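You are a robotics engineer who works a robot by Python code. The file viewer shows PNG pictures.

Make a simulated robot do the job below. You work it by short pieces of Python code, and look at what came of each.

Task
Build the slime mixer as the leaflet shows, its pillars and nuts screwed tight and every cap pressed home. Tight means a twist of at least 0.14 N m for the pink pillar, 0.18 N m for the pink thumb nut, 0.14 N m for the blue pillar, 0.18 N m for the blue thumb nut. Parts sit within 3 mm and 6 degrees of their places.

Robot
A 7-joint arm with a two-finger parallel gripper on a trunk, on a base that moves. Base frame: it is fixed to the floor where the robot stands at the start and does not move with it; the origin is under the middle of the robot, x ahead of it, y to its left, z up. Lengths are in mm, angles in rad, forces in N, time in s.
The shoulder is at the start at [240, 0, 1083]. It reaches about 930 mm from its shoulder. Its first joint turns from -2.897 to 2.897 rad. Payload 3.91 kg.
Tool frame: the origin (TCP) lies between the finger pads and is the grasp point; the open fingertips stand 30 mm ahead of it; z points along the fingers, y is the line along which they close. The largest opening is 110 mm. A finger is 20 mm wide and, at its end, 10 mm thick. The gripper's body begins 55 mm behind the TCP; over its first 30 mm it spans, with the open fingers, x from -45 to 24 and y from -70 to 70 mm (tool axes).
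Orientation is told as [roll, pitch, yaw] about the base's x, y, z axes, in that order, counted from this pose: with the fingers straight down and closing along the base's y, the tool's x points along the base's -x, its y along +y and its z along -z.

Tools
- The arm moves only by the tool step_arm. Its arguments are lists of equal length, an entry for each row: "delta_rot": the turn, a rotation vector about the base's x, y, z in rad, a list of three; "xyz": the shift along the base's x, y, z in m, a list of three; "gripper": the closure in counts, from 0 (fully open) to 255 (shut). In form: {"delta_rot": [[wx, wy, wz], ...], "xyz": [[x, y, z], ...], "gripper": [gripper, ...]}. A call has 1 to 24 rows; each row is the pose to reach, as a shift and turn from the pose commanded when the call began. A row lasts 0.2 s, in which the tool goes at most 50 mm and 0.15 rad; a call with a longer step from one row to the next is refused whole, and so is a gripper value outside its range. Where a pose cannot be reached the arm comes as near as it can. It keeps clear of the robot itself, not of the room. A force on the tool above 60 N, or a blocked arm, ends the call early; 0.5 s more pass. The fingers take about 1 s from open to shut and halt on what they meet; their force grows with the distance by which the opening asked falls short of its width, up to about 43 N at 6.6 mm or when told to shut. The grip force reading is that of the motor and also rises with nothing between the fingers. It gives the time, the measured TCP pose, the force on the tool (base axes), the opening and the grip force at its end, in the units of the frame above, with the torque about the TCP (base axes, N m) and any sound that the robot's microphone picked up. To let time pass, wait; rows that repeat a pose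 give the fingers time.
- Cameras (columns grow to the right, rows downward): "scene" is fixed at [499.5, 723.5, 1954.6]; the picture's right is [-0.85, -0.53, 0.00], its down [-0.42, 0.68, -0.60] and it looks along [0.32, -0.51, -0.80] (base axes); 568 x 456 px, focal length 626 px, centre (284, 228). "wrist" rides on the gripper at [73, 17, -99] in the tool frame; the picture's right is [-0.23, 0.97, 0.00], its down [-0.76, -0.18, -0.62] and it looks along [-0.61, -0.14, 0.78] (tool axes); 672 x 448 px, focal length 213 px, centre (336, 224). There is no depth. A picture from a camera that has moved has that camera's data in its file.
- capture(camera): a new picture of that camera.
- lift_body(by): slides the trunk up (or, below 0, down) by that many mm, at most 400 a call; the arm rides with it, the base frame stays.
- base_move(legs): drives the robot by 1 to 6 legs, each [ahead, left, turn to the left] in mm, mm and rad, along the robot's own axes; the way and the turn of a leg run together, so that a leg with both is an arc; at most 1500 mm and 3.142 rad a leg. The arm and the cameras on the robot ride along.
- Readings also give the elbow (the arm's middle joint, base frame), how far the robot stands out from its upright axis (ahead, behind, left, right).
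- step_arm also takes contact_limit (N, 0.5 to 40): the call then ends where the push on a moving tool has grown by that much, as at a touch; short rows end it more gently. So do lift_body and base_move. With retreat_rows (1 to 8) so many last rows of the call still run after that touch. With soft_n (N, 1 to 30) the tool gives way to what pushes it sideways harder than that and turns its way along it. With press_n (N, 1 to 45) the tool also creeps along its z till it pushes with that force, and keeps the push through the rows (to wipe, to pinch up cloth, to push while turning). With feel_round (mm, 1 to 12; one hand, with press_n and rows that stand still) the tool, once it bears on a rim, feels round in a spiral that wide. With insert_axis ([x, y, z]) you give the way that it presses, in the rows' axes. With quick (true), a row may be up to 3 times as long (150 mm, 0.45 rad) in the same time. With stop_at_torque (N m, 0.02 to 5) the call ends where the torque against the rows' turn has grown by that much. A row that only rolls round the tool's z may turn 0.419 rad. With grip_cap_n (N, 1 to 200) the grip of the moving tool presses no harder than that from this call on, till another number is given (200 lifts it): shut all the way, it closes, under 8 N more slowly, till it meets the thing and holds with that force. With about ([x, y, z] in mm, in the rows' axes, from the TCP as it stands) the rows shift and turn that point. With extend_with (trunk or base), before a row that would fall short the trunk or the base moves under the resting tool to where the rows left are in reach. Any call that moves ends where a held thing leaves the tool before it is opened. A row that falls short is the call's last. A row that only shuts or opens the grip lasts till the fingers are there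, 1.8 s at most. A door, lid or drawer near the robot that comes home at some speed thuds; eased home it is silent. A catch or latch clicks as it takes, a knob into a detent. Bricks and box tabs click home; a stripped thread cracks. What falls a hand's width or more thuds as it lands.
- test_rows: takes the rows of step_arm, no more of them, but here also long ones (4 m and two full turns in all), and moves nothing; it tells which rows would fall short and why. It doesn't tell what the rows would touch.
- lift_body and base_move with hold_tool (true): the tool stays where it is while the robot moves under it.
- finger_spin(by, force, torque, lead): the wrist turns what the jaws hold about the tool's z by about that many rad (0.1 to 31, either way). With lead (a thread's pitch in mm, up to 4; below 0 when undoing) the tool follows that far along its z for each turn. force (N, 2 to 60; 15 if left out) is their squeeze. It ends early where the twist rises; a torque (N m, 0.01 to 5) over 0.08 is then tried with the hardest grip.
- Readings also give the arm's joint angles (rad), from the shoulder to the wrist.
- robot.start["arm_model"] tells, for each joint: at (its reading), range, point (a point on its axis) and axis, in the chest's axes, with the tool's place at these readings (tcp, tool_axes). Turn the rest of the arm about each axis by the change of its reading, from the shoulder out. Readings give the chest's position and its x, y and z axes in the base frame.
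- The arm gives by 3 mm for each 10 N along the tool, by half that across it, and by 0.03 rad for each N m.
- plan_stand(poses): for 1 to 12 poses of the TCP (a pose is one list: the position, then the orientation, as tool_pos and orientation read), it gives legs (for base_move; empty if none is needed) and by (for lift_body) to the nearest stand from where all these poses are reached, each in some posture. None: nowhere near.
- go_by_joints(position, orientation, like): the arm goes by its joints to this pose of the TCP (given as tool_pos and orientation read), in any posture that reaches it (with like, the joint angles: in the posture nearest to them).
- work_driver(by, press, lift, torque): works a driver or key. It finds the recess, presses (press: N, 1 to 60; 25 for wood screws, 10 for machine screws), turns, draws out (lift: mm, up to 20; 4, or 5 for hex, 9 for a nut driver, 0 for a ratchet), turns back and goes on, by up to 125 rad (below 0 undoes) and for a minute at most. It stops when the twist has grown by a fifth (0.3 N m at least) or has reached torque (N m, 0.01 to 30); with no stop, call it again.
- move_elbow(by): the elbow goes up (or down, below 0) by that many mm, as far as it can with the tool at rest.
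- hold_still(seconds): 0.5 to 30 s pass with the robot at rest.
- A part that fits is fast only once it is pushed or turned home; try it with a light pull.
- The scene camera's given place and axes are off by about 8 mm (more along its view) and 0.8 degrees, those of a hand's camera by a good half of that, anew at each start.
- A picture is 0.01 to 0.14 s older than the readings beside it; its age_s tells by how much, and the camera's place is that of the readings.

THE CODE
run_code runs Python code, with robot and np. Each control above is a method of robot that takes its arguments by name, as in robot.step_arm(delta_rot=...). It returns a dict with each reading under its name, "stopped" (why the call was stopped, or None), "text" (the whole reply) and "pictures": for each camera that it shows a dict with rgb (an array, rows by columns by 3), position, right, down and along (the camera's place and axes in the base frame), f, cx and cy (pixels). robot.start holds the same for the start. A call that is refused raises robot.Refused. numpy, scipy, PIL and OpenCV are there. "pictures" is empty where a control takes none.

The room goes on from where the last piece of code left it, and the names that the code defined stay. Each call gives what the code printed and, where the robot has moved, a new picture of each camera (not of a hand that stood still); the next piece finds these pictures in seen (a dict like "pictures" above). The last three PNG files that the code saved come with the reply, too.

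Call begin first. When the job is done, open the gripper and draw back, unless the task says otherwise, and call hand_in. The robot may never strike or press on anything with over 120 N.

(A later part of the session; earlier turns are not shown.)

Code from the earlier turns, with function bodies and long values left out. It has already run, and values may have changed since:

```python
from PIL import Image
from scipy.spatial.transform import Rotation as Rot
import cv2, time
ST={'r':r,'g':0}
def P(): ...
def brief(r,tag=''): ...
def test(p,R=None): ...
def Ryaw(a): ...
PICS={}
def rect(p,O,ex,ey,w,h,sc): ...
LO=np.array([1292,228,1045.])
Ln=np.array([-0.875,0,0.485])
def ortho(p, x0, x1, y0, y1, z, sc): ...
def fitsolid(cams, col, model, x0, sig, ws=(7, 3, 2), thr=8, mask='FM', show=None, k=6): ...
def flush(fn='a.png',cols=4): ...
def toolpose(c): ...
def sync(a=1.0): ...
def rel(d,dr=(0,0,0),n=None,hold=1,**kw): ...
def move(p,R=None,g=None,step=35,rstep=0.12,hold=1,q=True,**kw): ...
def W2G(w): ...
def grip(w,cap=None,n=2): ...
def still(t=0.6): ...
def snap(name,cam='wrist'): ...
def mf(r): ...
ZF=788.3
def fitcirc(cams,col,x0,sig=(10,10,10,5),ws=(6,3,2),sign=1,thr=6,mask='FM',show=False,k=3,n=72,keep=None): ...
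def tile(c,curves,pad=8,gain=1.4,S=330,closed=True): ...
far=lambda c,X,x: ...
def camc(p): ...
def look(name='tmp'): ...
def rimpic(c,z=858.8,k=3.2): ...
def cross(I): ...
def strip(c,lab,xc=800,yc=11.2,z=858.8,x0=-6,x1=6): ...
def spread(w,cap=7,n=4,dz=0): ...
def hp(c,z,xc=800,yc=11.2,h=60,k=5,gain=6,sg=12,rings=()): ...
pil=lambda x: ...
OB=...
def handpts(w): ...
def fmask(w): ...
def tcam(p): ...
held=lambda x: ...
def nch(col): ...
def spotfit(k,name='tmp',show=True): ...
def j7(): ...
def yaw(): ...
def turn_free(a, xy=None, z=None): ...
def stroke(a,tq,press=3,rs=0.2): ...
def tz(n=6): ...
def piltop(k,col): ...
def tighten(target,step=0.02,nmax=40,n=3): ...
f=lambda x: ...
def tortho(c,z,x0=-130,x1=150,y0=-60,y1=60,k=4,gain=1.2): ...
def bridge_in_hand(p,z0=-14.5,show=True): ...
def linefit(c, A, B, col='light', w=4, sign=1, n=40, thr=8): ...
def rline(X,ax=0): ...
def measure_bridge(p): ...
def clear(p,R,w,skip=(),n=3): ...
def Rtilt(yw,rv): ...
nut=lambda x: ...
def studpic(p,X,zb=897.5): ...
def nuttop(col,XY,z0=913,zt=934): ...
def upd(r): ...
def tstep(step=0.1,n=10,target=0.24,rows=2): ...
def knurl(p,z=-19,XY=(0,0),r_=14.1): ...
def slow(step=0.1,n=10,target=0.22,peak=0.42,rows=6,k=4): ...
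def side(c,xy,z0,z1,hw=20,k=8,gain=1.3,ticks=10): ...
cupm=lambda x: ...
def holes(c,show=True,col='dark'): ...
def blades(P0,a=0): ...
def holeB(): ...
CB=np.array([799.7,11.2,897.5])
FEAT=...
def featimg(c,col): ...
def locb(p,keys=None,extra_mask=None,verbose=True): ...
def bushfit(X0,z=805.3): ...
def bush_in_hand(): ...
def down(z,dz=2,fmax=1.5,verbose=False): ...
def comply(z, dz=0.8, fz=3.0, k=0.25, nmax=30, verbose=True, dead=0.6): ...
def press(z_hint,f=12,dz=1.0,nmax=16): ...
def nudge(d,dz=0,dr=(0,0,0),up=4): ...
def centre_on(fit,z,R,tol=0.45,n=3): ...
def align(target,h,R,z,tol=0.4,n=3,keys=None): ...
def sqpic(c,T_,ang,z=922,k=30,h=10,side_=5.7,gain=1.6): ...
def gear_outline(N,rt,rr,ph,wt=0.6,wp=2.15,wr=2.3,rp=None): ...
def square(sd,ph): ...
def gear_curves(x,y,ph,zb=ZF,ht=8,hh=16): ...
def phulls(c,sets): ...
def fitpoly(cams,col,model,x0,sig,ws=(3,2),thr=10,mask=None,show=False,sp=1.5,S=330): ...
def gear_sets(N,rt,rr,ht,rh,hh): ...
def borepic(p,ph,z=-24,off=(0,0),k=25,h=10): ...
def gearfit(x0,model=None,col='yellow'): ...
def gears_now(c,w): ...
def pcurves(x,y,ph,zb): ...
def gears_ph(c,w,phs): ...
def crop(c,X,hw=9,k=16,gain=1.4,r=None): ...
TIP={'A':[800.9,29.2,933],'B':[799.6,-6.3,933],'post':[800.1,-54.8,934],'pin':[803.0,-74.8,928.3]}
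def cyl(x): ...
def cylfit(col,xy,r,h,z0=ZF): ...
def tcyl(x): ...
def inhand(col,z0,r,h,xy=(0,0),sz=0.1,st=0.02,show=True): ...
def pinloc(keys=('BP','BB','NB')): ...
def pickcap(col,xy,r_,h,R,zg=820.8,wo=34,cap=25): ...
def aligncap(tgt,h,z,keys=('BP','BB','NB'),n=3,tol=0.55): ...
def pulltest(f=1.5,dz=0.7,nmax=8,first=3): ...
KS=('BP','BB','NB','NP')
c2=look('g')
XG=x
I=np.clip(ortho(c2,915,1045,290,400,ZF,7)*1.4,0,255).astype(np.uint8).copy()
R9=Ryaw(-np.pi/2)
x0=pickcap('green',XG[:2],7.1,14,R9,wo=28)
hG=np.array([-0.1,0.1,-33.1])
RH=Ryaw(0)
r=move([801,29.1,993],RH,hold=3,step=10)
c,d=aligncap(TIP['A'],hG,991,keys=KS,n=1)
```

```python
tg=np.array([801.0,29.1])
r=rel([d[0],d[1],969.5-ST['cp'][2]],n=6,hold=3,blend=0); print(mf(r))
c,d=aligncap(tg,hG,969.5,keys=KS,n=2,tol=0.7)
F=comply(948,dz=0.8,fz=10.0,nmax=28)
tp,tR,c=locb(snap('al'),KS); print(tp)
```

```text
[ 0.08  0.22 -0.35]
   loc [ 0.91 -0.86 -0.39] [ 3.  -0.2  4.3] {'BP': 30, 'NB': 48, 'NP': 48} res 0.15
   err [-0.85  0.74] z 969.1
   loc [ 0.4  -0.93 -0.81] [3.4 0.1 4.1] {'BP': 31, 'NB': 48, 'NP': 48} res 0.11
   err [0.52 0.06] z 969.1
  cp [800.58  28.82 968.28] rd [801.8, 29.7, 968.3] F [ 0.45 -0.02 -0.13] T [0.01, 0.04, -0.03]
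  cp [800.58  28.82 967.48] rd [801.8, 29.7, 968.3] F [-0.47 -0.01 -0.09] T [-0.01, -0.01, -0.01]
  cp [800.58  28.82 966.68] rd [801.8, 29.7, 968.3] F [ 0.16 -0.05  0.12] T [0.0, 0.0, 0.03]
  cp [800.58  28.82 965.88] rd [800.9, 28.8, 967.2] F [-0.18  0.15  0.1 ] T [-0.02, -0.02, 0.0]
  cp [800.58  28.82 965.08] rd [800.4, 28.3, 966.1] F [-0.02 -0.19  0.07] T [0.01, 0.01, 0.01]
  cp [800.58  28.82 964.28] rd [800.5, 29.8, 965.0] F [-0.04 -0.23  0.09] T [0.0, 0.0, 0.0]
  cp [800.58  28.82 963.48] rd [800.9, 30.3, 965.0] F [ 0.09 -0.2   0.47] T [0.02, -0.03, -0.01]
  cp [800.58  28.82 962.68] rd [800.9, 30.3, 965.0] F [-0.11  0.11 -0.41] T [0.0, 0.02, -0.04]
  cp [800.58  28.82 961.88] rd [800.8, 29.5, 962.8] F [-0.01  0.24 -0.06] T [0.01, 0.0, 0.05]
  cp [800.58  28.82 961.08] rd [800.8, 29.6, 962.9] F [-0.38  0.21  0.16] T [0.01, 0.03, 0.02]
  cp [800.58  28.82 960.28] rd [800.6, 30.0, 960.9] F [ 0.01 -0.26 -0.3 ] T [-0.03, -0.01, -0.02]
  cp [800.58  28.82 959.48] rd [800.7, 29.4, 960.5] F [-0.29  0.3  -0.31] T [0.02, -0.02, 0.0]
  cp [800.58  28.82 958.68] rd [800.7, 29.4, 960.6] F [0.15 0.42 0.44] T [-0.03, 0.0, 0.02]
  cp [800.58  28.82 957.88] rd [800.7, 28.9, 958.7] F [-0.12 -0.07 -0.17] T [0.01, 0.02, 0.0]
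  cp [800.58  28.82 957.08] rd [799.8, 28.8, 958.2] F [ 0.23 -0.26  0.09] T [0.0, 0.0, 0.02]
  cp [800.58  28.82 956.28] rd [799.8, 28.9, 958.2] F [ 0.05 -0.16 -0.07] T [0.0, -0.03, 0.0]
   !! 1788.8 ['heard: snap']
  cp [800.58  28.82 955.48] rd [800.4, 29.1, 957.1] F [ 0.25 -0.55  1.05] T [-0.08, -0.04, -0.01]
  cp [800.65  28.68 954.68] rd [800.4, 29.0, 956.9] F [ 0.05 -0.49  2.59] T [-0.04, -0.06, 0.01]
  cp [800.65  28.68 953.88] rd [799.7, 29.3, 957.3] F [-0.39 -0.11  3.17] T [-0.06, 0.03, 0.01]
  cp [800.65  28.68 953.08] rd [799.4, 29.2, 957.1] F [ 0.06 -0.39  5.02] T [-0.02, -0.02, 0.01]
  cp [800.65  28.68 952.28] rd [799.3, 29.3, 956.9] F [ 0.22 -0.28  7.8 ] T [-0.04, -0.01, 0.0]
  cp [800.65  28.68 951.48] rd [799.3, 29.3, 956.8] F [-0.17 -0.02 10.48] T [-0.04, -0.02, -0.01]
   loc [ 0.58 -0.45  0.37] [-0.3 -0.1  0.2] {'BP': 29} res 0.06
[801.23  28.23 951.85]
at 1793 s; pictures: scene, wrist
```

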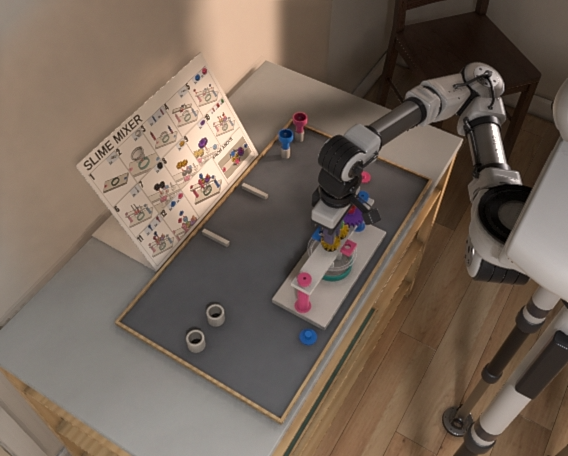

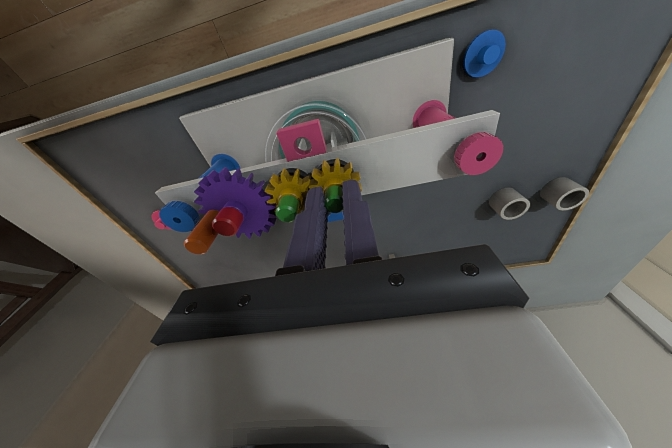

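```python
r=rel([0,0,3.2],n=2,hold=3,blend=0); print(mf(r),r['tool_pos'])
r=grip(22,n=3); brief(r); sync()
r=rel([0,0,62],n=8,hold=2); brief(r)
OB['capA']=(800.9,29.1,7.2,938)
r=grip(70,cap=200,n=1)
tp,tR,c=locb(snap('al'),KS)
for xy in ((799.8,-6.6),(801,29.1)):
    x,e,ne=fitsolid([c],'green',cyl,[*xy,924,7.1,14],[.5,.5,3,.1,.1],mask=fmask(70),show=True); print(x,e,ne)
x,e,ne=fitsolid([c],'red',cyl,[800,-55,925,9,13],[.5,.5,3,.1,.1],mask=fmask(70),show=True); print(x,e,ne)
x,e,ne=fitsolid([c],'orange',cyl,[803,-74.7,917,7.76,35],[.5,.5,3,.1,.1],mask=fmask(70),show=True); print(x,e,ne)
flush('a.png',4)
print(list(PICS.keys())); print(LO,Ln)
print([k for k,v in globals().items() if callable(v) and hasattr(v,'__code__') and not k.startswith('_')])
```

```text
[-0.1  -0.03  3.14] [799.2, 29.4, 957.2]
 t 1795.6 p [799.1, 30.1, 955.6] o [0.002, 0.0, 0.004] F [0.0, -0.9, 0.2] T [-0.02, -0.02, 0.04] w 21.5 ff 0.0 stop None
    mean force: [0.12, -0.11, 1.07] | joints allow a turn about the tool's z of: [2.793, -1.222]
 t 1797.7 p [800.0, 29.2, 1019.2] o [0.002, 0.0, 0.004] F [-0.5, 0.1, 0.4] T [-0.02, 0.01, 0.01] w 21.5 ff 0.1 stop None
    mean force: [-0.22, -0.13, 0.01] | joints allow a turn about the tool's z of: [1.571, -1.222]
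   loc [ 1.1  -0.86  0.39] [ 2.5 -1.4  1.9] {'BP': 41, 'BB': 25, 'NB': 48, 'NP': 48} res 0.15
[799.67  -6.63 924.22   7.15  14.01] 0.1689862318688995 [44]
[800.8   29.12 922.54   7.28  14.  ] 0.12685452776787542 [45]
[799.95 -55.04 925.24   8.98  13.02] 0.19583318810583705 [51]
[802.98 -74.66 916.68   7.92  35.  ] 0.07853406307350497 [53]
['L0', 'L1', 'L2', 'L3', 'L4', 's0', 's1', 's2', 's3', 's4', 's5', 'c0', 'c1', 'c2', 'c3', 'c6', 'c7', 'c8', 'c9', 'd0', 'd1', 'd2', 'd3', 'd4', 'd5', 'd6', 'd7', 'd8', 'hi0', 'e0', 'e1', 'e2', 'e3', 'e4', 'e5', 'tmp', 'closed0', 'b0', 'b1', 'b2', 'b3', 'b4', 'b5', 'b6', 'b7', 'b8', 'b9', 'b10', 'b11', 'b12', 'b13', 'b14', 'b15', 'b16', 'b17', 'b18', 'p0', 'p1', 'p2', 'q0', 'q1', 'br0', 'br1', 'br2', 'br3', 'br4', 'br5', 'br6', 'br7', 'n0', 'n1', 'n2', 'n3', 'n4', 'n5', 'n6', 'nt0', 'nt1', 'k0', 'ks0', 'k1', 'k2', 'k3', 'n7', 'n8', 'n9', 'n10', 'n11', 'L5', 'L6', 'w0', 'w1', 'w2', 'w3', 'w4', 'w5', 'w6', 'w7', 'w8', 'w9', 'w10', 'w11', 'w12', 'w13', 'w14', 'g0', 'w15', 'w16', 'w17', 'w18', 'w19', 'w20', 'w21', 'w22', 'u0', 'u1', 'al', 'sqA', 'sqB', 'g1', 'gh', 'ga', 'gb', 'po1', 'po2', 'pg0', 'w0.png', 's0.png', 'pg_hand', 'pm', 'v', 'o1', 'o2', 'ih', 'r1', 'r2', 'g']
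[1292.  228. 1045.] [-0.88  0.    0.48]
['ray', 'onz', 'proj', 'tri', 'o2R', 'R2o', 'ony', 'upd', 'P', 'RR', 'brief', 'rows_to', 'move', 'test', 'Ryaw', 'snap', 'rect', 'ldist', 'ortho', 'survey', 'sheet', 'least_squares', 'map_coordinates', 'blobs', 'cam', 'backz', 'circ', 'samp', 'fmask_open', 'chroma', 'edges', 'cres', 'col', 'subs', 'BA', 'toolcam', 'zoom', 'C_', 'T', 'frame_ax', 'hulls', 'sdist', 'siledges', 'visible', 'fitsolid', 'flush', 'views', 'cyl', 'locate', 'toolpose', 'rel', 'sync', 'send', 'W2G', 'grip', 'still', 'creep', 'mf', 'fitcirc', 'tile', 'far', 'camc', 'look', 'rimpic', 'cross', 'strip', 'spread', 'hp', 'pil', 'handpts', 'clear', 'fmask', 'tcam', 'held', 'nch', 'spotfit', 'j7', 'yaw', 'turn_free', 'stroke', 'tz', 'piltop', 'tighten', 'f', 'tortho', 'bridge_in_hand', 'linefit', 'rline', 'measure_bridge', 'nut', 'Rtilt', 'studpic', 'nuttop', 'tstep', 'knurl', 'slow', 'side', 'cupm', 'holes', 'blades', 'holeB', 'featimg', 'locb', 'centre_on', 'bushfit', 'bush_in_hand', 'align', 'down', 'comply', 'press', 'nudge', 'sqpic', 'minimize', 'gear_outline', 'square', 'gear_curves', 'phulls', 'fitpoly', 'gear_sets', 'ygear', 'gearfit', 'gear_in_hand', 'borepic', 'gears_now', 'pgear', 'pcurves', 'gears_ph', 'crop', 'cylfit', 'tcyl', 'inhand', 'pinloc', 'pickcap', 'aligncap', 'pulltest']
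at 1799 s; pictures: scene, wrist, a.png
```

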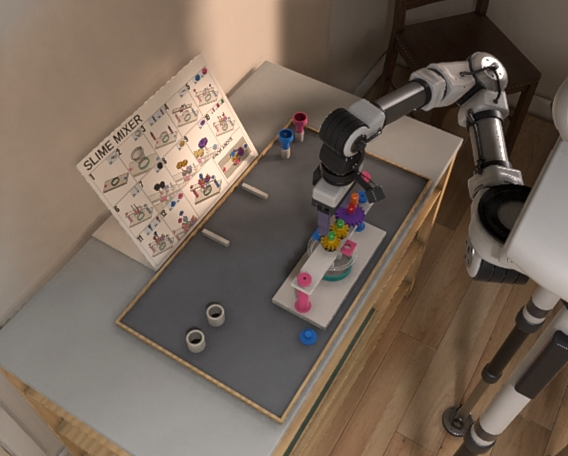

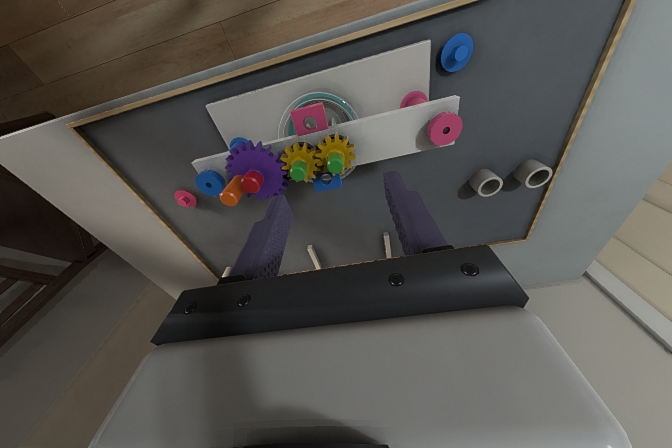

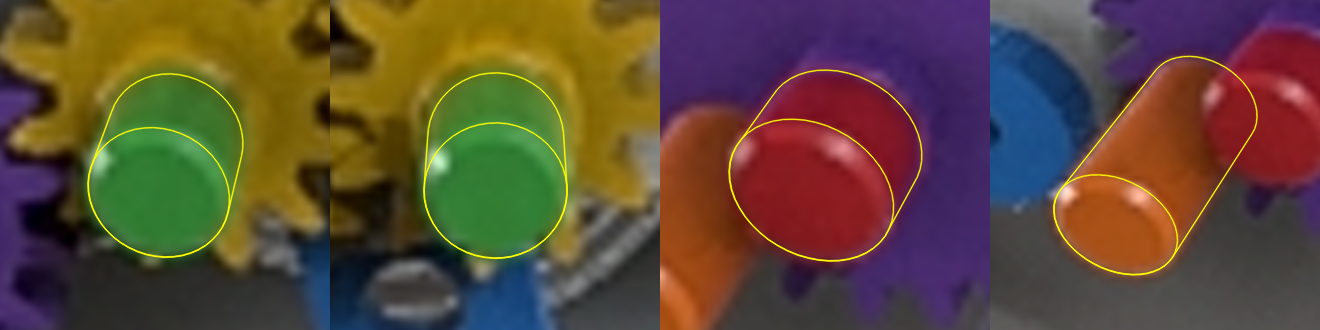

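```python
dn=np.array([-Ln[2],0,Ln[0]]); dn/=np.linalg.norm(dn); print(dn)
best=[]
for k in ['L0','L1','L2','L3','L4','L5','L6']:
    p=PICS[k]; print(k,p['position'],p['along'])
ims=[rect(PICS[k],LO,[0,-1,0],dn,430,310,1.2) for k in ['L0','L1','L2','L3','L4','L5','L6']]
ims.append(np.zeros_like(ims[0]))
Image.fromarray(np.vstack([np.hstack(ims[i:i+2]) for i in range(0,8,2)]).astype(np.uint8)).save('a.png')
```

```text
[-0.48  0.   -0.87]
L0 [1038.7   76.3 1038.4] [ 0.98 -0.14 -0.12]
L1 [1030.   128.1  973.4] [ 0.96 -0.14 -0.25]
L2 [1032.2  -81.5  972.8] [ 0.96 -0.14 -0.25]
L3 [1093.1  -90.1 1052.9] [ 0.99 -0.14 -0.01]
L4 [1092.   124.7 1053.5] [ 0.99 -0.14 -0.01]
L5 [1012.7 -106.7  941.4] [ 0.95 -0.14 -0.28]
L6 [1014.1   -0.9  942.5] [ 0.95 -0.14 -0.28]
at 1799 s; pictures: a.png
```

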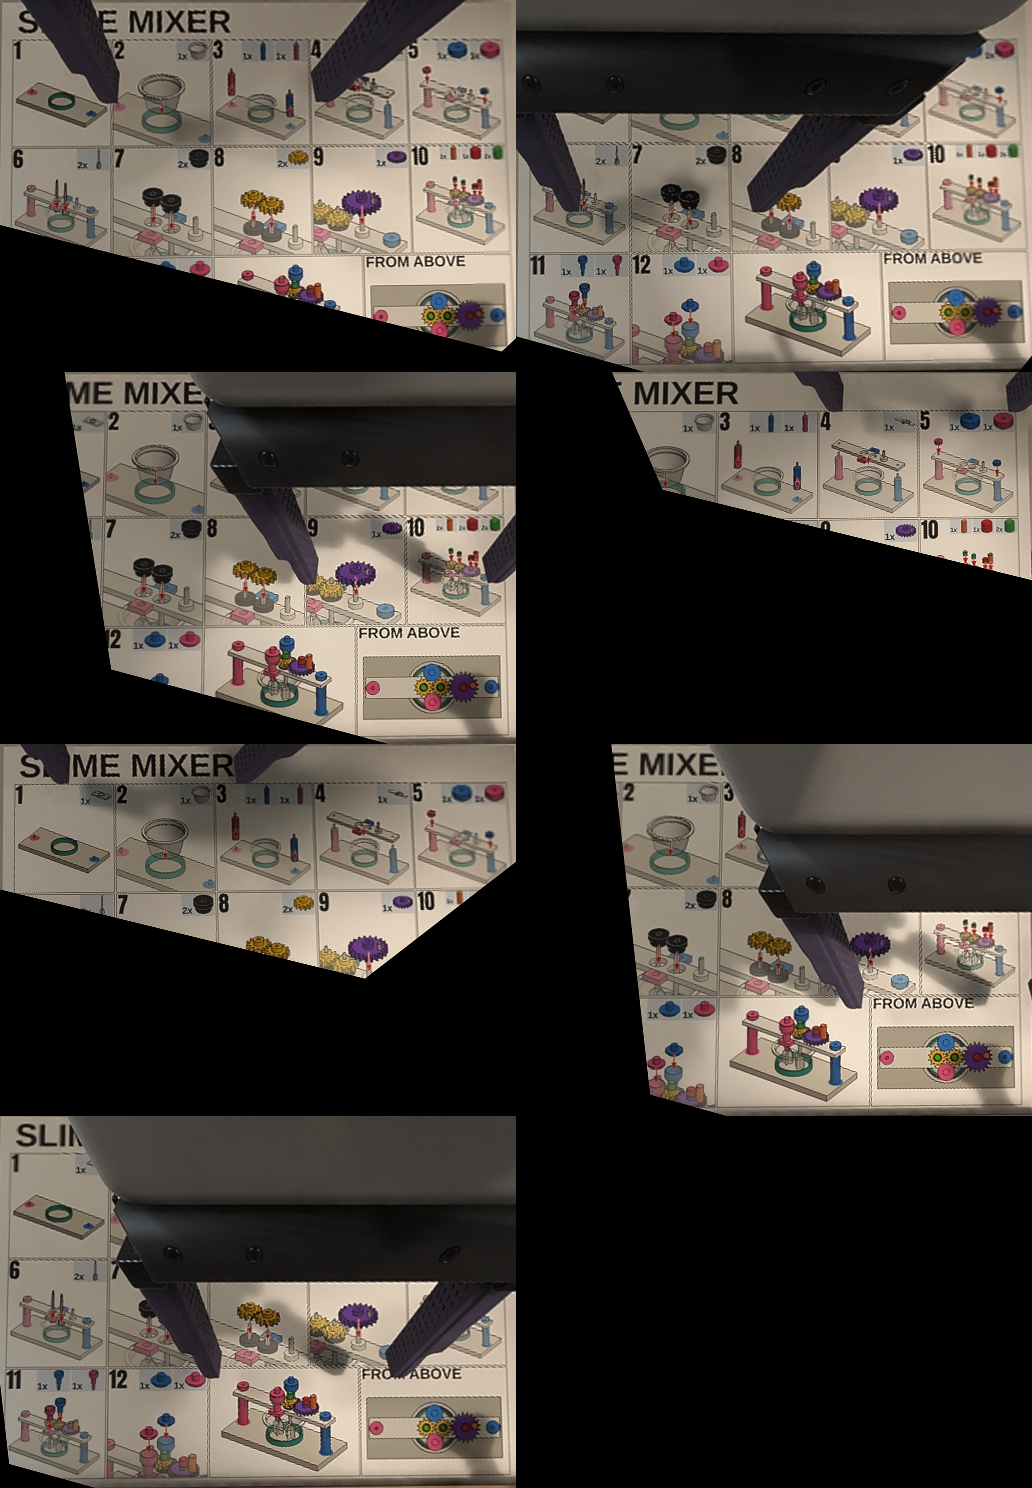

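```python
print(test([1065.7,-297,880],Ryaw(0)))
r=move([940,-150,1020],Ryaw(0))
FV=[]
for pos in ([960,-262,900],[1010,-262,910],[1065,-262,925]):
    r=move(pos,Ryaw(0),hold=4); brief(r); sync(0.5); FV.append(look('f%d'%len(FV)))
Image.fromarray(np.vstack([np.hstack([side(c,xy,785,885,hw=30,k=6) for c in FV]) for xy in ((1065.7,-227.9),(1065.7,-297.2))])).save('a.png')
```

```text
would fall short: row 12 (row 12: joint 7 at its end (1 is at the shoulder); short by 14.0 mm and 0.0 rad; another posture of the arm reaches the last pose; with extend_with the robot looks for a place from which the rows are in reach)
 t 1802.5 p [961.9, -261.0, 899.9] o [-0.002, -0.002, -0.002] F [0.8, 0.1, 0.8] T [0.0, 0.0, -0.03] w 70.2 ff 0.0 stop None
    mean force: [-0.21, -0.16, 0.01] | joints allow a turn about the tool's z of: [5.934, -0.175]
 t 1803.8 p [1009.3, -262.4, 909.6] o [-0.002, -0.002, -0.002] F [0.5, -0.2, -0.1] T [0.0, 0.04, 0.01] w 70.2 ff 0.1 stop None
    mean force: [0.37, -0.14, 0.07] | joints allow a turn about the tool's z of: [6.109, 0.0]
 t 1805.1 p [1065.3, -262.4, 926.1] o [-0.002, -0.002, -0.002] F [-0.6, 0.1, -0.4] T [0.02, -0.01, -0.04] w 70.2 ff 0.1 stop None
    mean force: [0.08, -0.09, 0.04] | joints allow a turn about the tool's z of: [5.934, 0.0]
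at 1805 s; pictures: scene, wrist, a.png
```

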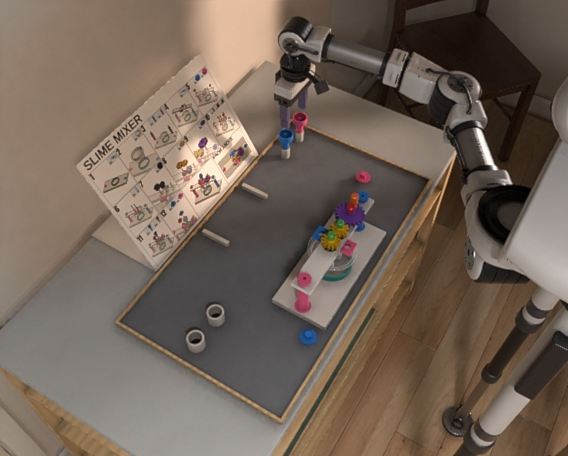

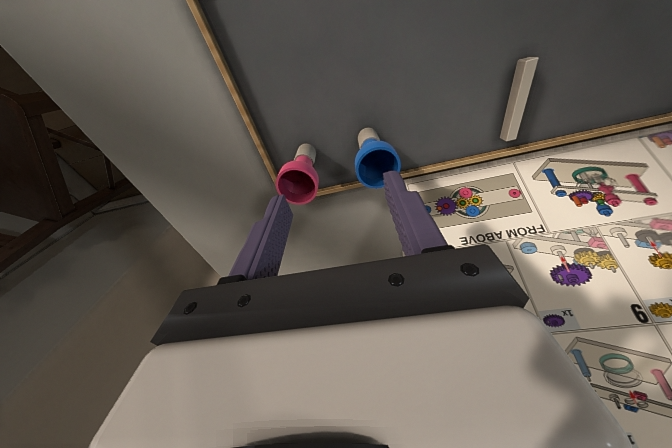

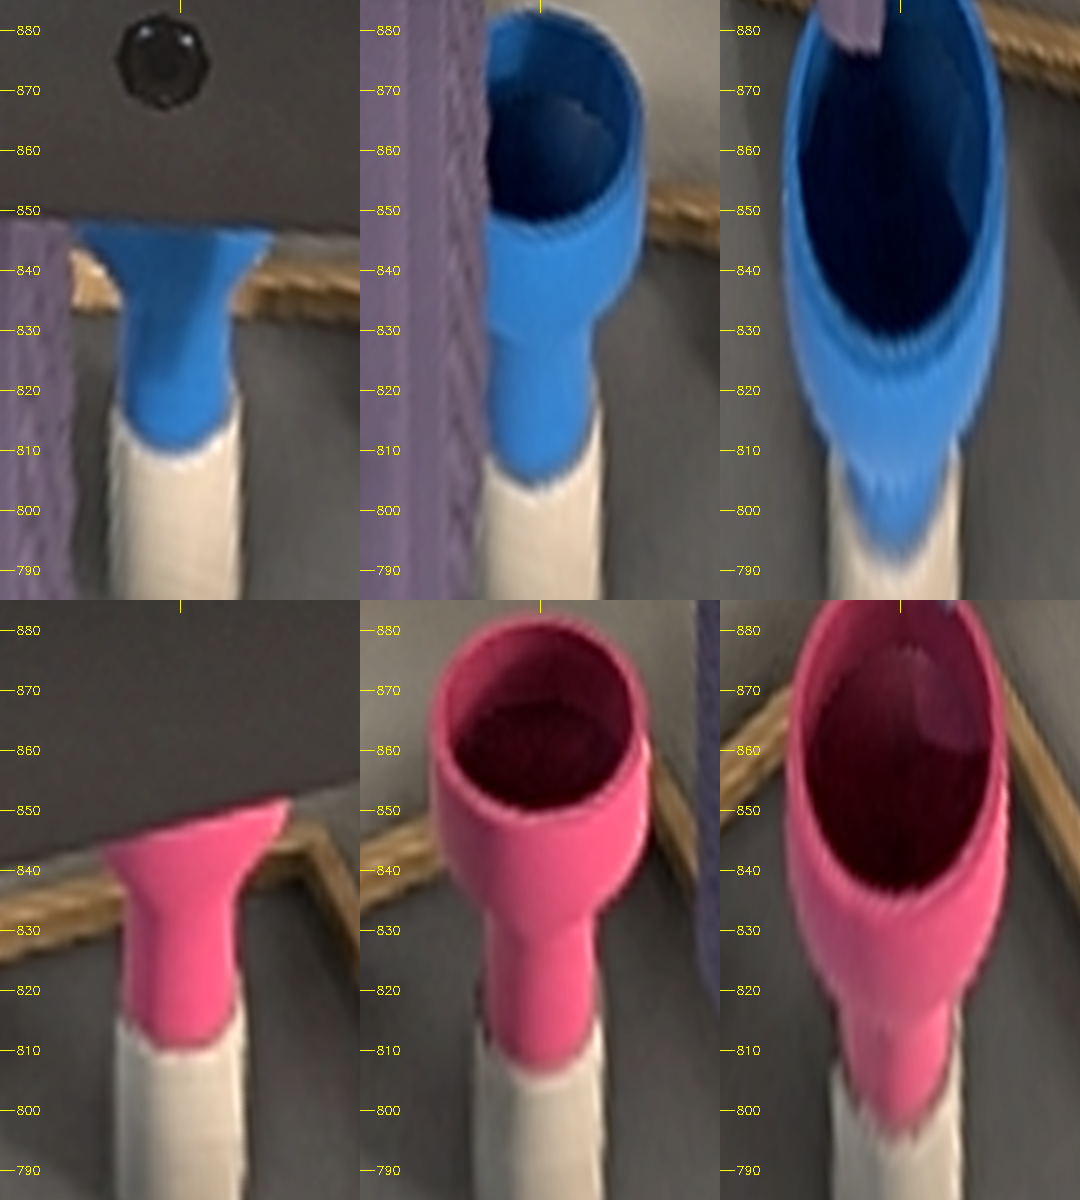

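```python
r=turn_free(-np.pi/2-yaw(),xy=[1065,-225],z=930); r=move([1065.7,-240,925],Ryaw(-np.pi/2),hold=4); sync(0.5); brief(r); FV.append(look('f3'))
def funm(x): # x,y,zsh,rn,h1,h2,rc,h3
    return np.array(x[:3]),[(0,x[3],x[4],x[3]),(x[4],x[3],x[5],x[6]),(x[5],x[6],x[7],x[6])]
FX={}
for col,xy in (('blue',(1065.7,-227.9)),('pink',(1065.7,-297.2))):
    x,e,ne=fitsolid(FV[1:],col,funm,[*xy,817,9,21,35,17.5,48],[3,3,3,1,4,4,1,4],mask=fmask(70),show=True,ws=(4,2,2)); print(col,x,e,ne); FX[col]=x
flush('a.png',3)
```

```text
t 1808.4 p [1068.3, -240.6, 926.0] o [0.003, 0.0, -1.566] F [0.0, 0.1, -0.1] T [-0.03, -0.01, 0.01] w 70.2 ff 0.1 stop None
    mean force: [0.21, -0.15, -0.6] | joints allow a turn about the tool's z of: [4.363, -1.571]
blue [1065.81 -227.17  818.3     8.87   21.     34.02   17.84   48.33] 0.24219797427741696 [53, 83, 97]
pink [1066.13 -297.17  819.35    9.25   17.98   33.23   18.06   47.59] 0.19434852543420078 [88, 86, 84]
at 1808 s; pictures: scene, wrist, a.png
```

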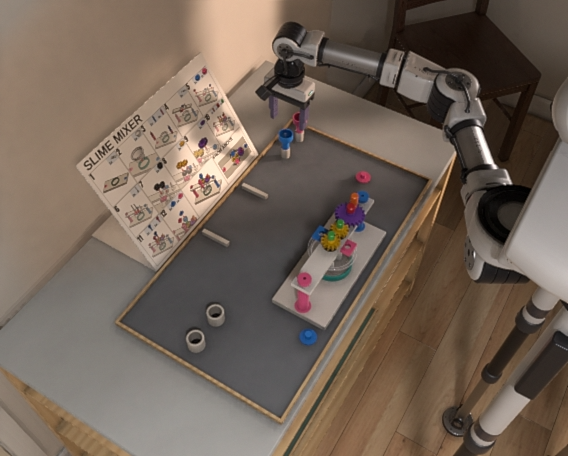

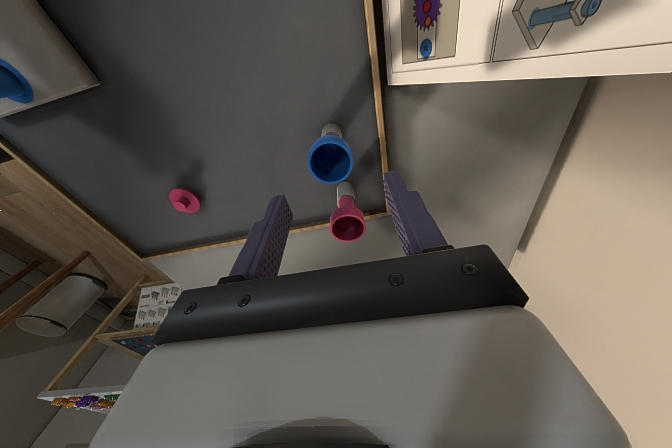

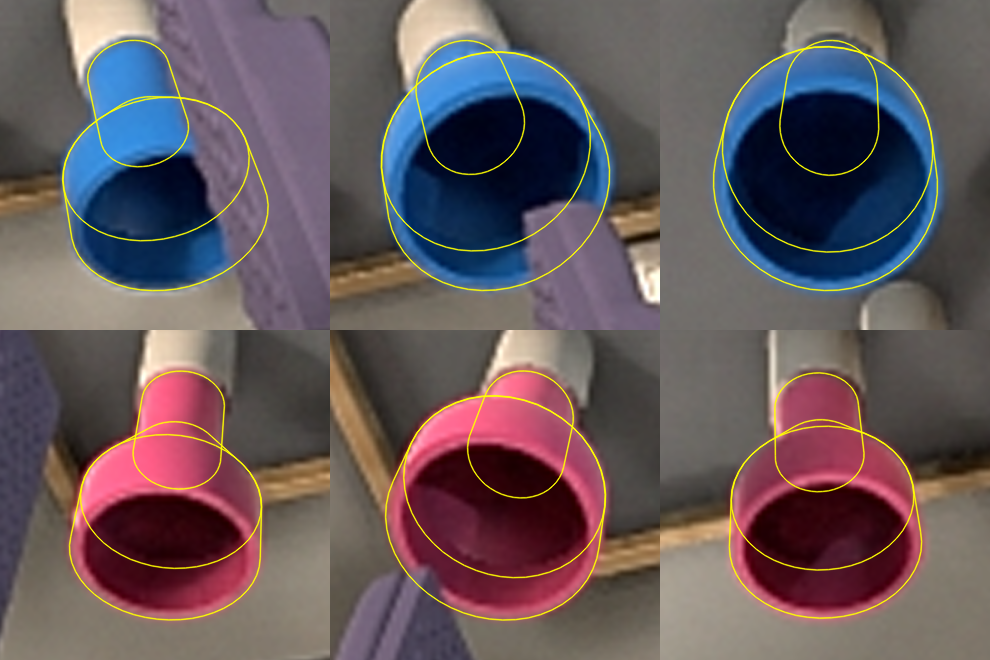

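```python
FP=[9,20,34,18,48]; ZSH=818.8
def funfit(col,xy,zs=ZSH):
    def f(c):
        x,e,ne=fitsolid([c],col,funm,[*xy,zs,*FP],[3,3,.03,.05,.05,.05,.3,.05],mask=fmask(ST['r']['grip_width']),ws=(5,3,2)); print('     fit',x[[0,1,6]],round(e,2),ne); return x[:2]
    return f
def tfun(x):
    O,s=funm(x[:8]); A=Rot.from_rotvec([x[8],x[9],0]).as_matrix(); return O,s,A
def fun_in_hand(col,z0,xy=(0,0),sz=.05,st=0.02,show=True):
    ct=tcam(snap('ih')); x,e,ne=fitsolid([ct],col,tfun,[*xy,z0,*FP,0,0],[2,2,sz,.05,.05,.05,.2,.05,st,st],mask=fmask(ST['r']['grip_width']-1.5),show=show,ws=(5,3,2)); print('   inhand',x[[0,1,2,6]],np.degrees(x[8:]),round(e,2),ne); return x
r=grip(56,n=1)
r=move([1065.8,-227.4,910],R9,hold=3)
xy=centre_on(funfit('blue',(1065.8,-227.4)),905,R9,n=2,tol=0.6)
r=move([*ST['cp'][:2],881.5],R9,step=6,hold=3); brief(r)
x0=fun_in_hand('blue',ZSH-ST['cp'][2]); flush('a.png',1)
```

```text
fit [1066.23 -226.79   17.87] 0.07 [99]
   centre [1066.23 -226.79] [0.37 0.89]
     fit [1067.63 -228.37   18.03] 0.08 [100]
   centre [1067.63 -228.37] [ 1.41 -1.58]
     fit [1067.45 -228.18   18.1 ] 0.08 [102]
   centre [1067.45 -228.18] [ 0.09 -0.13]
 t 1814.0 p [1065.6, -228.5, 880.7] o [0.003, 0.003, -1.575] F [0.2, 0.4, 0.6] T [0.01, 0.02, 0.03] w 56.0 ff 0.0 stop None
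    mean force: [-0.02, 0.04, -0.46] | joints allow a turn about the tool's z of: [4.363, -1.571]
   inhand [ -0.58   0.09 -62.54  18.04] [-0.11  0.07] 0.07 [108]
at 1814 s; pictures: scene, wrist, a.png
```

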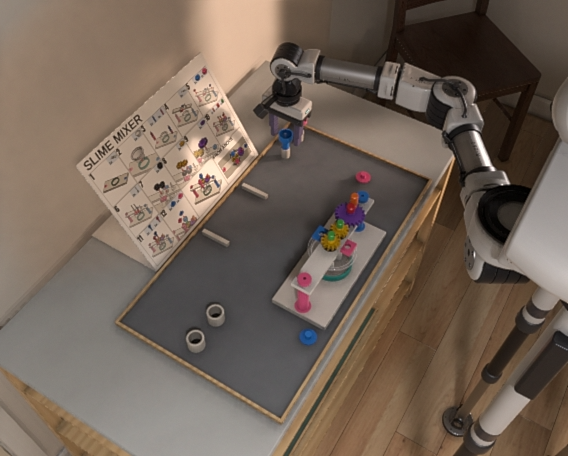

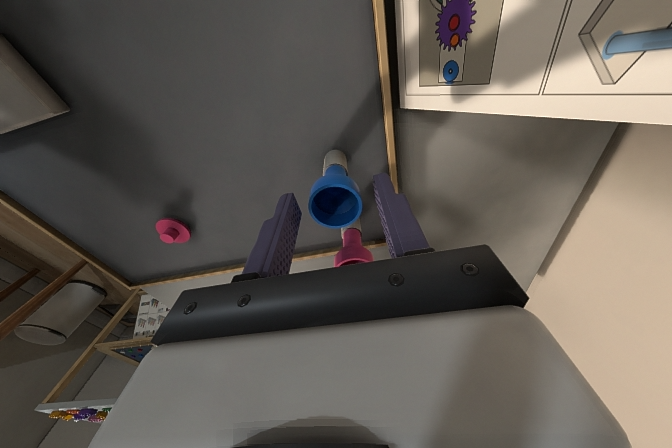

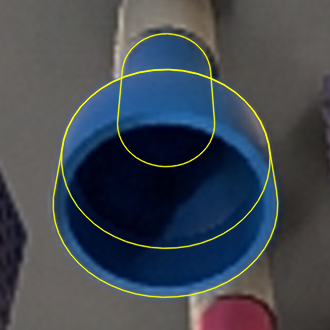

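```python
r=grip(42,cap=4,n=1); brief(r)
r=grip(33,cap=4,n=3); brief(r)
r=still(1.0); brief(r)
x1=fun_in_hand('blue',ZSH-ST['cp'][2]); flush('a.png',1)
```

```text
t 1815.4 p [1066.1, -228.2, 880.9] o [-0.004, -0.003, -1.574] F [-0.3, 0.2, -0.7] T [-0.03, -0.01, 0.04] w 40.9 ff 0.1 stop None
    mean force: [0.06, -0.09, 0.23] | joints allow a turn about the tool's z of: [4.363, -1.571]
 t 1816.6 p [1066.1, -228.2, 880.9] o [-0.004, -0.003, -1.574] F [-0.3, -0.1, 1.0] T [-0.02, 0.0, -0.01] w 35.7 ff 2.9 stop None
    mean force: [-0.07, 0.0, 0.14] | joints allow a turn about the tool's z of: [4.363, -1.571]
 t 1817.6 p [1066.1, -228.2, 880.9] o [-0.004, -0.003, -1.574] F [0.7, 0.0, -0.4] T [-0.03, -0.02, -0.01] w 35.7 ff 3.5 stop None
    mean force: [0.34, 0.2, -0.17]
   inhand [ -0.72   0.01 -62.54  17.99] [0.09 0.23] 0.05 [66]
at 1818 s; pictures: scene, wrist, a.png
```

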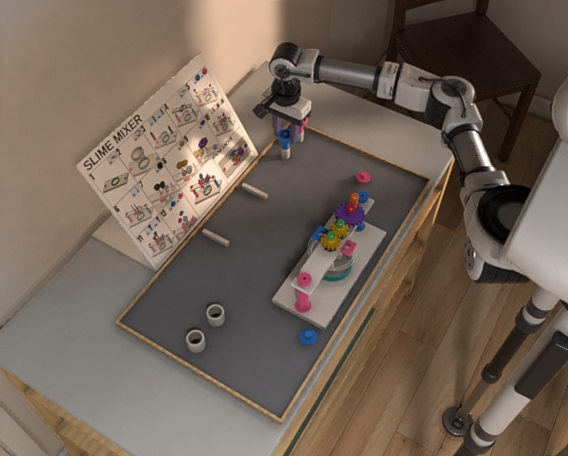

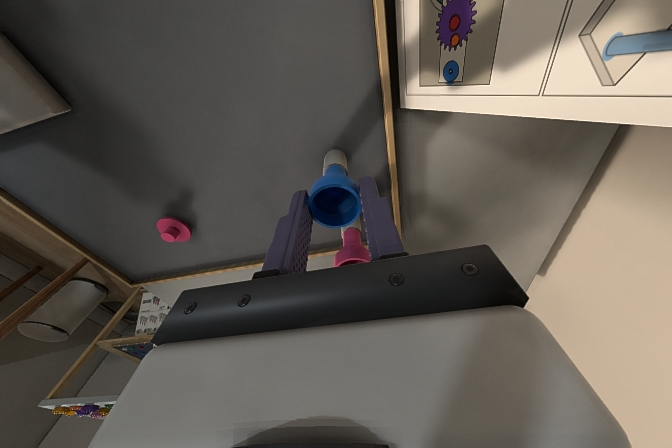

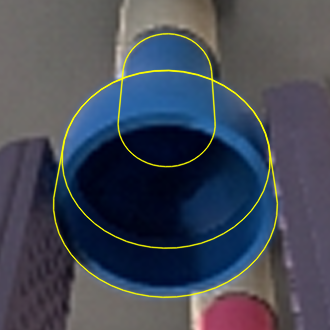

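```python
r=grip(30,cap=9,n=3); brief(r)
for i in range(4):
    r=rel([0,0,3],n=1,hold=3,blend=0); print(mf(r),r['grip_width'])
r=rel([0,0,36],n=9,hold=3,blend=0); brief(r)
x2=fun_in_hand('blue',x1[2]); flush('a.png',1)
p=snap('fh'); ct=tcam(p); cs=snap('sc','scene')
Image.fromarray(np.hstack([side(ct,x2[:2],-105,-5,hw=30,k=6),cv2.resize(cs['rgb'][90:190,250:330],(480,600),interpolation=cv2.INTER_CUBIC)])).save('b.png')
```

```text
t 1818.6 p [1066.1, -228.2, 880.9] o [-0.004, -0.003, -1.574] F [0.1, -0.4, 0.1] T [0.0, 0.02, 0.03] w 35.8 ff 7.4 stop None
    mean force: [0.05, -0.03, -0.02] | joints allow a turn about the tool's z of: [4.363, -1.571]
[ 0.24  0.46 -0.01] 35.8
[-0.17  0.05  0.28] 35.8
[-0.01  0.11  0.04] 35.8
[-0.27 -0.19  0.05] 35.8
 t 1824.7 p [1066.3, -228.5, 929.0] o [-0.003, -0.005, -1.575] F [0.2, 0.0, 0.2] T [0.02, 0.03, 0.02] w 35.8 ff 7.6 stop None
    mean force: [-0.18, 0.08, 0.35] | joints allow a turn about the tool's z of: [4.363, -1.571]
   inhand [ -0.58  -0.14 -62.54  17.99] [-0.09  0.04] 0.11 [63]
at 1825 s; pictures: scene, wrist, a.png, b.png
```

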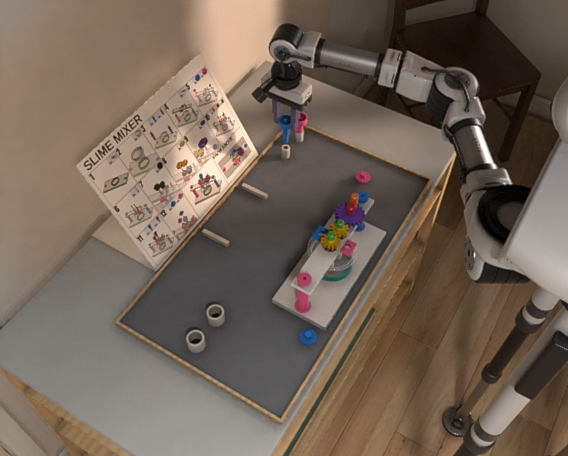

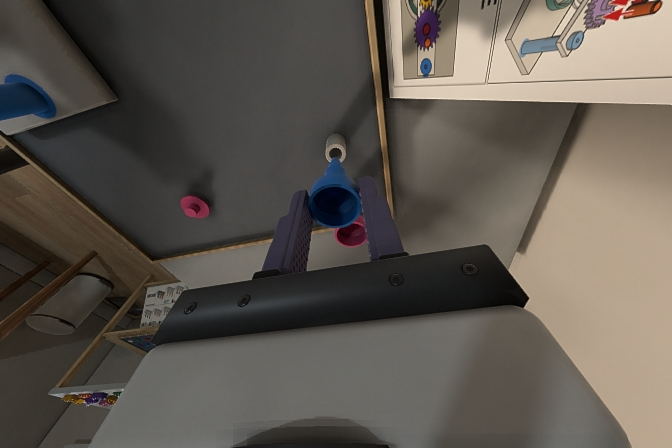

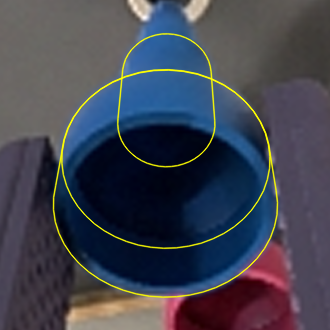

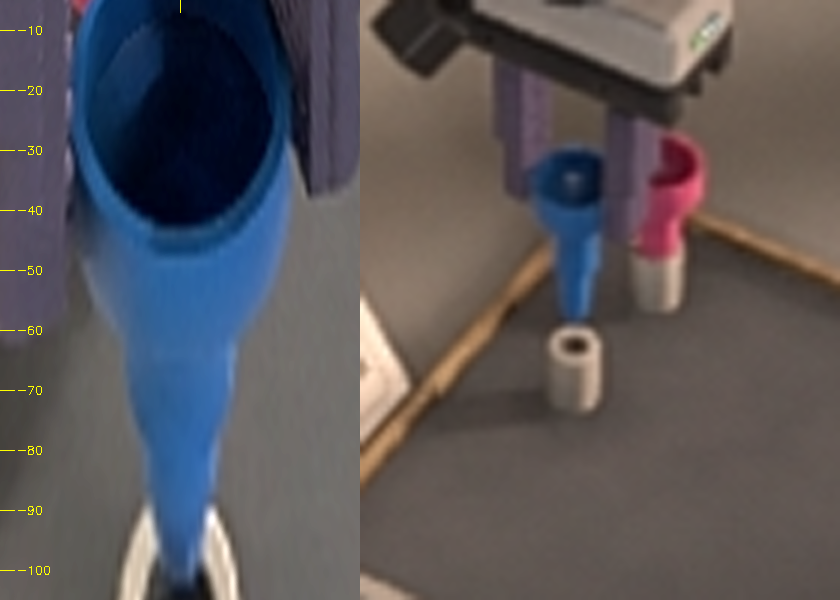

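```python
OB.pop('fb'); OB['tube_b']=(1065.8,-227.4,11,819)
hF=np.array([-0.6,-0.1,-91]); TBB=CB[:2]+[31,0.1]; TBP=CB[:2]+[-31.1,0.2]; print(FEAT)
RH=Ryaw(0)
print(clear([*TBB,960],RH,50,n=5))
r=move([1040,-200,1030],R9); r=move([920,0,1035],R9,step=30); r=turn_free(0-yaw(),z=1035)
r=move([TBB[0]+0.6,TBB[1],1030],RH,step=20); r=move([TBB[0]+0.6,TBB[1],1012],RH,step=10,hold=3); brief(r)
c,d=aligncap(TBB,hF,1008,keys=KS,n=1)
x2=fun_in_hand('blue',x1[2],show=False)
Image.fromarray(crop(c,[*TBB,897.5],hw=25,k=12,r=6.4)).save('a.png')
```

```text
{'HA': ([0.05, 18, 0, 14.25], 'dark', 8), 'HB': ([-0.05, -18, 0, 14.25], 'dark', 8), 'BP': ([-31.1, 0.2, 0, 6.35], <function <lambda> at 0x7fa6ae377c40>, 15), 'BB': ([31, 0.1, 0, 6.35], <function <lambda> at 0x7fa6ad1b8680>, 15), 'NP': ([0.75, 124.8, 13.8, 3], <function <lambda> at 0x7fa6ad1b8900>, 12), 'NB': ([0.85, -125.6, 13.8, 3], <function <lambda> at 0x7fa6ad1b87c0>, 12)}
[(13.9, 'capA'), (14.4, 'hA'), (14.4, 'hB'), (15.0, 'gA'), (15.0, 'gB')]
 t 1833.0 p [831.3, 12.6, 1011.4] o [-0.005, 0.0, -0.002] F [-0.2, 0.3, 0.3] T [-0.02, 0.0, 0.02] w 35.8 ff 7.2 stop None
    mean force: [-0.22, -0.21, -0.58] | joints allow a turn about the tool's z of: [1.745, -1.047]
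   loc [-0.63 -0.81 -0.05] [ 1.6  0.1 -0.6] {'BP': 48, 'BB': 25, 'NB': 48, 'NP': 48} res 0.16
   err [0.63 0.59] z 1011.8
   loc [-0.24 -0.77 -0.93] [ 1.5 -0.4 -0.4] {'BP': 48, 'BB': 23, 'NB': 48, 'NP': 48} res 0.17
   err [-0.42 -0.03] z 1007.1
   inhand [ -0.31   0.04 -62.54  17.84] [ 0.1  -0.68] 0.1 [62]
at 1834 s; pictures: scene, wrist, a.png
```

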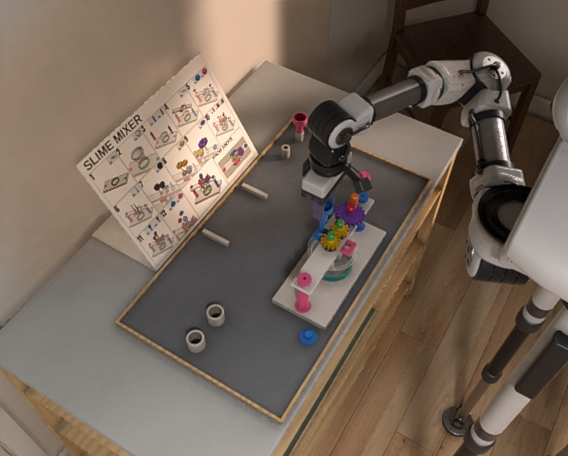

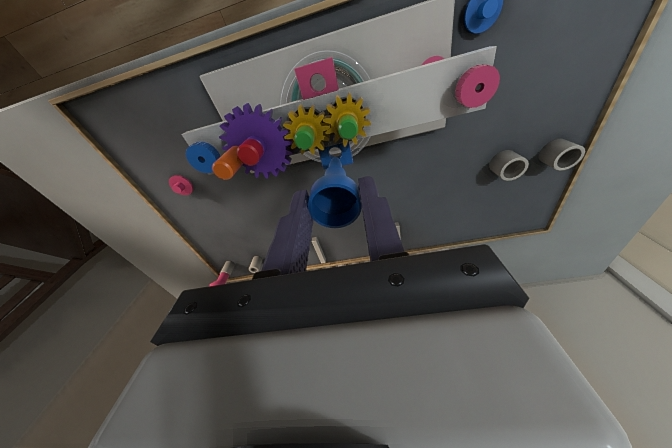

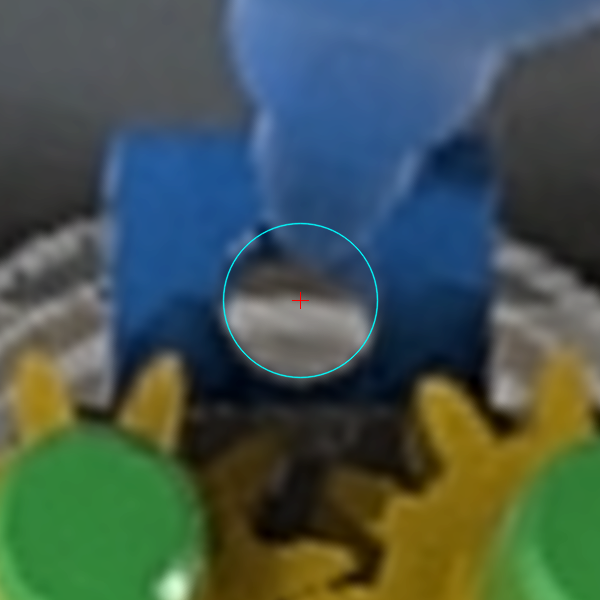

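```python
r=rel([d[0],d[1],992-ST['cp'][2]],n=5,hold=3,blend=0); print(mf(r))
c,d=aligncap(TBB,hF,992,keys=('BP','NB','NP'),n=1,tol=0.9)
F=comply(982,dz=1.2,fz=2.0,nmax=12)
if F[2]<1.5: F=comply(956,dz=1.5,fz=2.5,nmax=24)
tp,tR,c=locb(snap('al'),('BP','NB','NP')); print(tp)
x2=fun_in_hand('blue',x1[2],sz=1); flush('a.png',1)
```

```text
[-0.09 -0.19 -0.17]
   loc [-1.06  0.44  0.44] [ 1.3  0.5 -0.7] {'BP': 48, 'NB': 48, 'NP': 48} res 0.11
   err [ 1.13 -0.42] z 992.4
   loc [-0.88  0.62  0.95] [ 0.7  0.5 -0.9] {'BP': 48, 'NB': 48, 'NP': 48} res 0.12
   err [-0.18 -0.13] z 992.5
  cp [831.52  11.55 991.31] rd [831.2, 10.5, 991.9] F [-0.02  0.42  0.05] T [0.04, -0.04, 0.0]
  cp [831.52  11.55 990.11] rd [833.3, 11.2, 988.9] F [ 0.24  0.14 -0.17] T [0.01, -0.01, -0.03]
  cp [831.52  11.55 988.91] rd [832.3, 10.8, 989.4] F [-0.2   0.12 -0.12] T [0.01, -0.01, -0.01]
  cp [831.52  11.55 987.71] rd [833.3, 10.7, 987.6] F [-0.07  0.13 -0.45] T [-0.01, -0.01, 0.04]
  cp [831.52  11.55 986.51] rd [831.6, 11.6, 987.7] F [-0.2   0.03 -0.33] T [-0.01, 0.04, -0.01]
  cp [831.52  11.55 985.31] rd [831.8, 11.3, 985.1] F [ 0.11 -0.05  0.03] T [0.0, -0.01, 0.01]
  cp [831.52  11.55 984.11] rd [832.2, 10.9, 984.4] F [-0.05 -0.03 -0.38] T [0.05, 0.0, 0.0]
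  cp [831.52  11.55 982.91] rd [832.3, 12.4, 982.5] F [ 0.41 -0.29 -0.14] T [-0.02, -0.01, 0.03]
  cp [831.52  11.55 982.  ] rd [832.3, 11.4, 980.5] F [0.01 0.02 0.08] T [0.0, 0.02, -0.01]
  cp [831.52  11.55 980.5 ] rd [832.9, 10.8, 979.7] F [ 0.18 -0.2  -0.21] T [-0.01, 0.03, 0.0]
  cp [831.52  11.55 979.  ] rd [832.8, 12.4, 978.6] F [ 0.16 -0.4  -0.38] T [-0.01, 0.0, 0.02]
  cp [831.52  11.55 977.5 ] rd [832.2, 12.1, 976.9] F [-0.44 -0.21 -0.26] T [-0.01, -0.03, 0.01]
  cp [831.52  11.55 976.  ] rd [832.6, 12.2, 976.0] F [ 0.02  0.13 -0.33] T [-0.03, -0.01, 0.03]
  cp [831.52  11.55 974.5 ] rd [832.4, 11.9, 974.1] F [ 0.12  0.3  -0.28] T [0.0, 0.02, 0.01]
  cp [831.52  11.55 973.  ] rd [833.0, 10.7, 972.2] F [-0.08 -0.17  0.04] T [-0.02, 0.01, 0.02]
  cp [831.52  11.55 971.5 ] rd [832.9, 10.5, 971.7] F [ 0.41 -0.15 -0.49] T [-0.01, 0.0, -0.03]
  cp [831.52  11.55 970.  ] rd [832.3, 10.2, 969.0] F [-0.23 -0.21 -0.19] T [-0.02, 0.01, -0.02]
  cp [831.52  11.55 968.5 ] rd [832.2, 12.2, 967.4] F [-0.11 -0.04  0.19] T [0.0, -0.02, -0.01]
  cp [831.52  11.55 967.  ] rd [832.1, 11.0, 966.2] F [ 0.17 -0.07 -0.04] T [-0.03, 0.02, -0.03]
  cp [831.52  11.55 965.5 ] rd [833.1, 12.5, 965.3] F [-0.41  0.07 -0.15] T [0.02, 0.0, 0.01]
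  cp [831.52  11.55 964.  ] rd [831.5, 12.8, 964.2] F [-0.15  0.15 -0.05] T [0.01, -0.01, 0.0]
  cp [831.52  11.55 962.5 ] rd [832.4, 12.4, 962.5] F [-0.02 -0.3  -0.04] T [-0.04, 0.01, -0.01]
  cp [831.52  11.55 961.  ] rd [832.1, 10.1, 960.8] F [ 0.1  -0.1   0.08] T [-0.01, 0.01, -0.03]
  cp [831.52  11.55 959.5 ] rd [832.1, 10.1, 960.4] F [ 0.37 -0.63  1.45] T [0.01, -0.01, 0.0]
  cp [831.62  11.39 958.  ] rd [832.1, 10.1, 960.3] F [ 0.21 -0.17  5.32] T [-0.01, 0.04, 0.0]
   loc [ 0.4  -0.58  1.14] [ 1.3 -0.  -1.3] {'BP': 43, 'NB': 48, 'NP': 48} res 0.18
[832.02  10.81 959.14]
   inhand [ -1.06   0.22 -62.48  16.5 ] [0.35 2.91] 0.18 [46]
at 1859 s; pictures: scene, wrist, a.png
```

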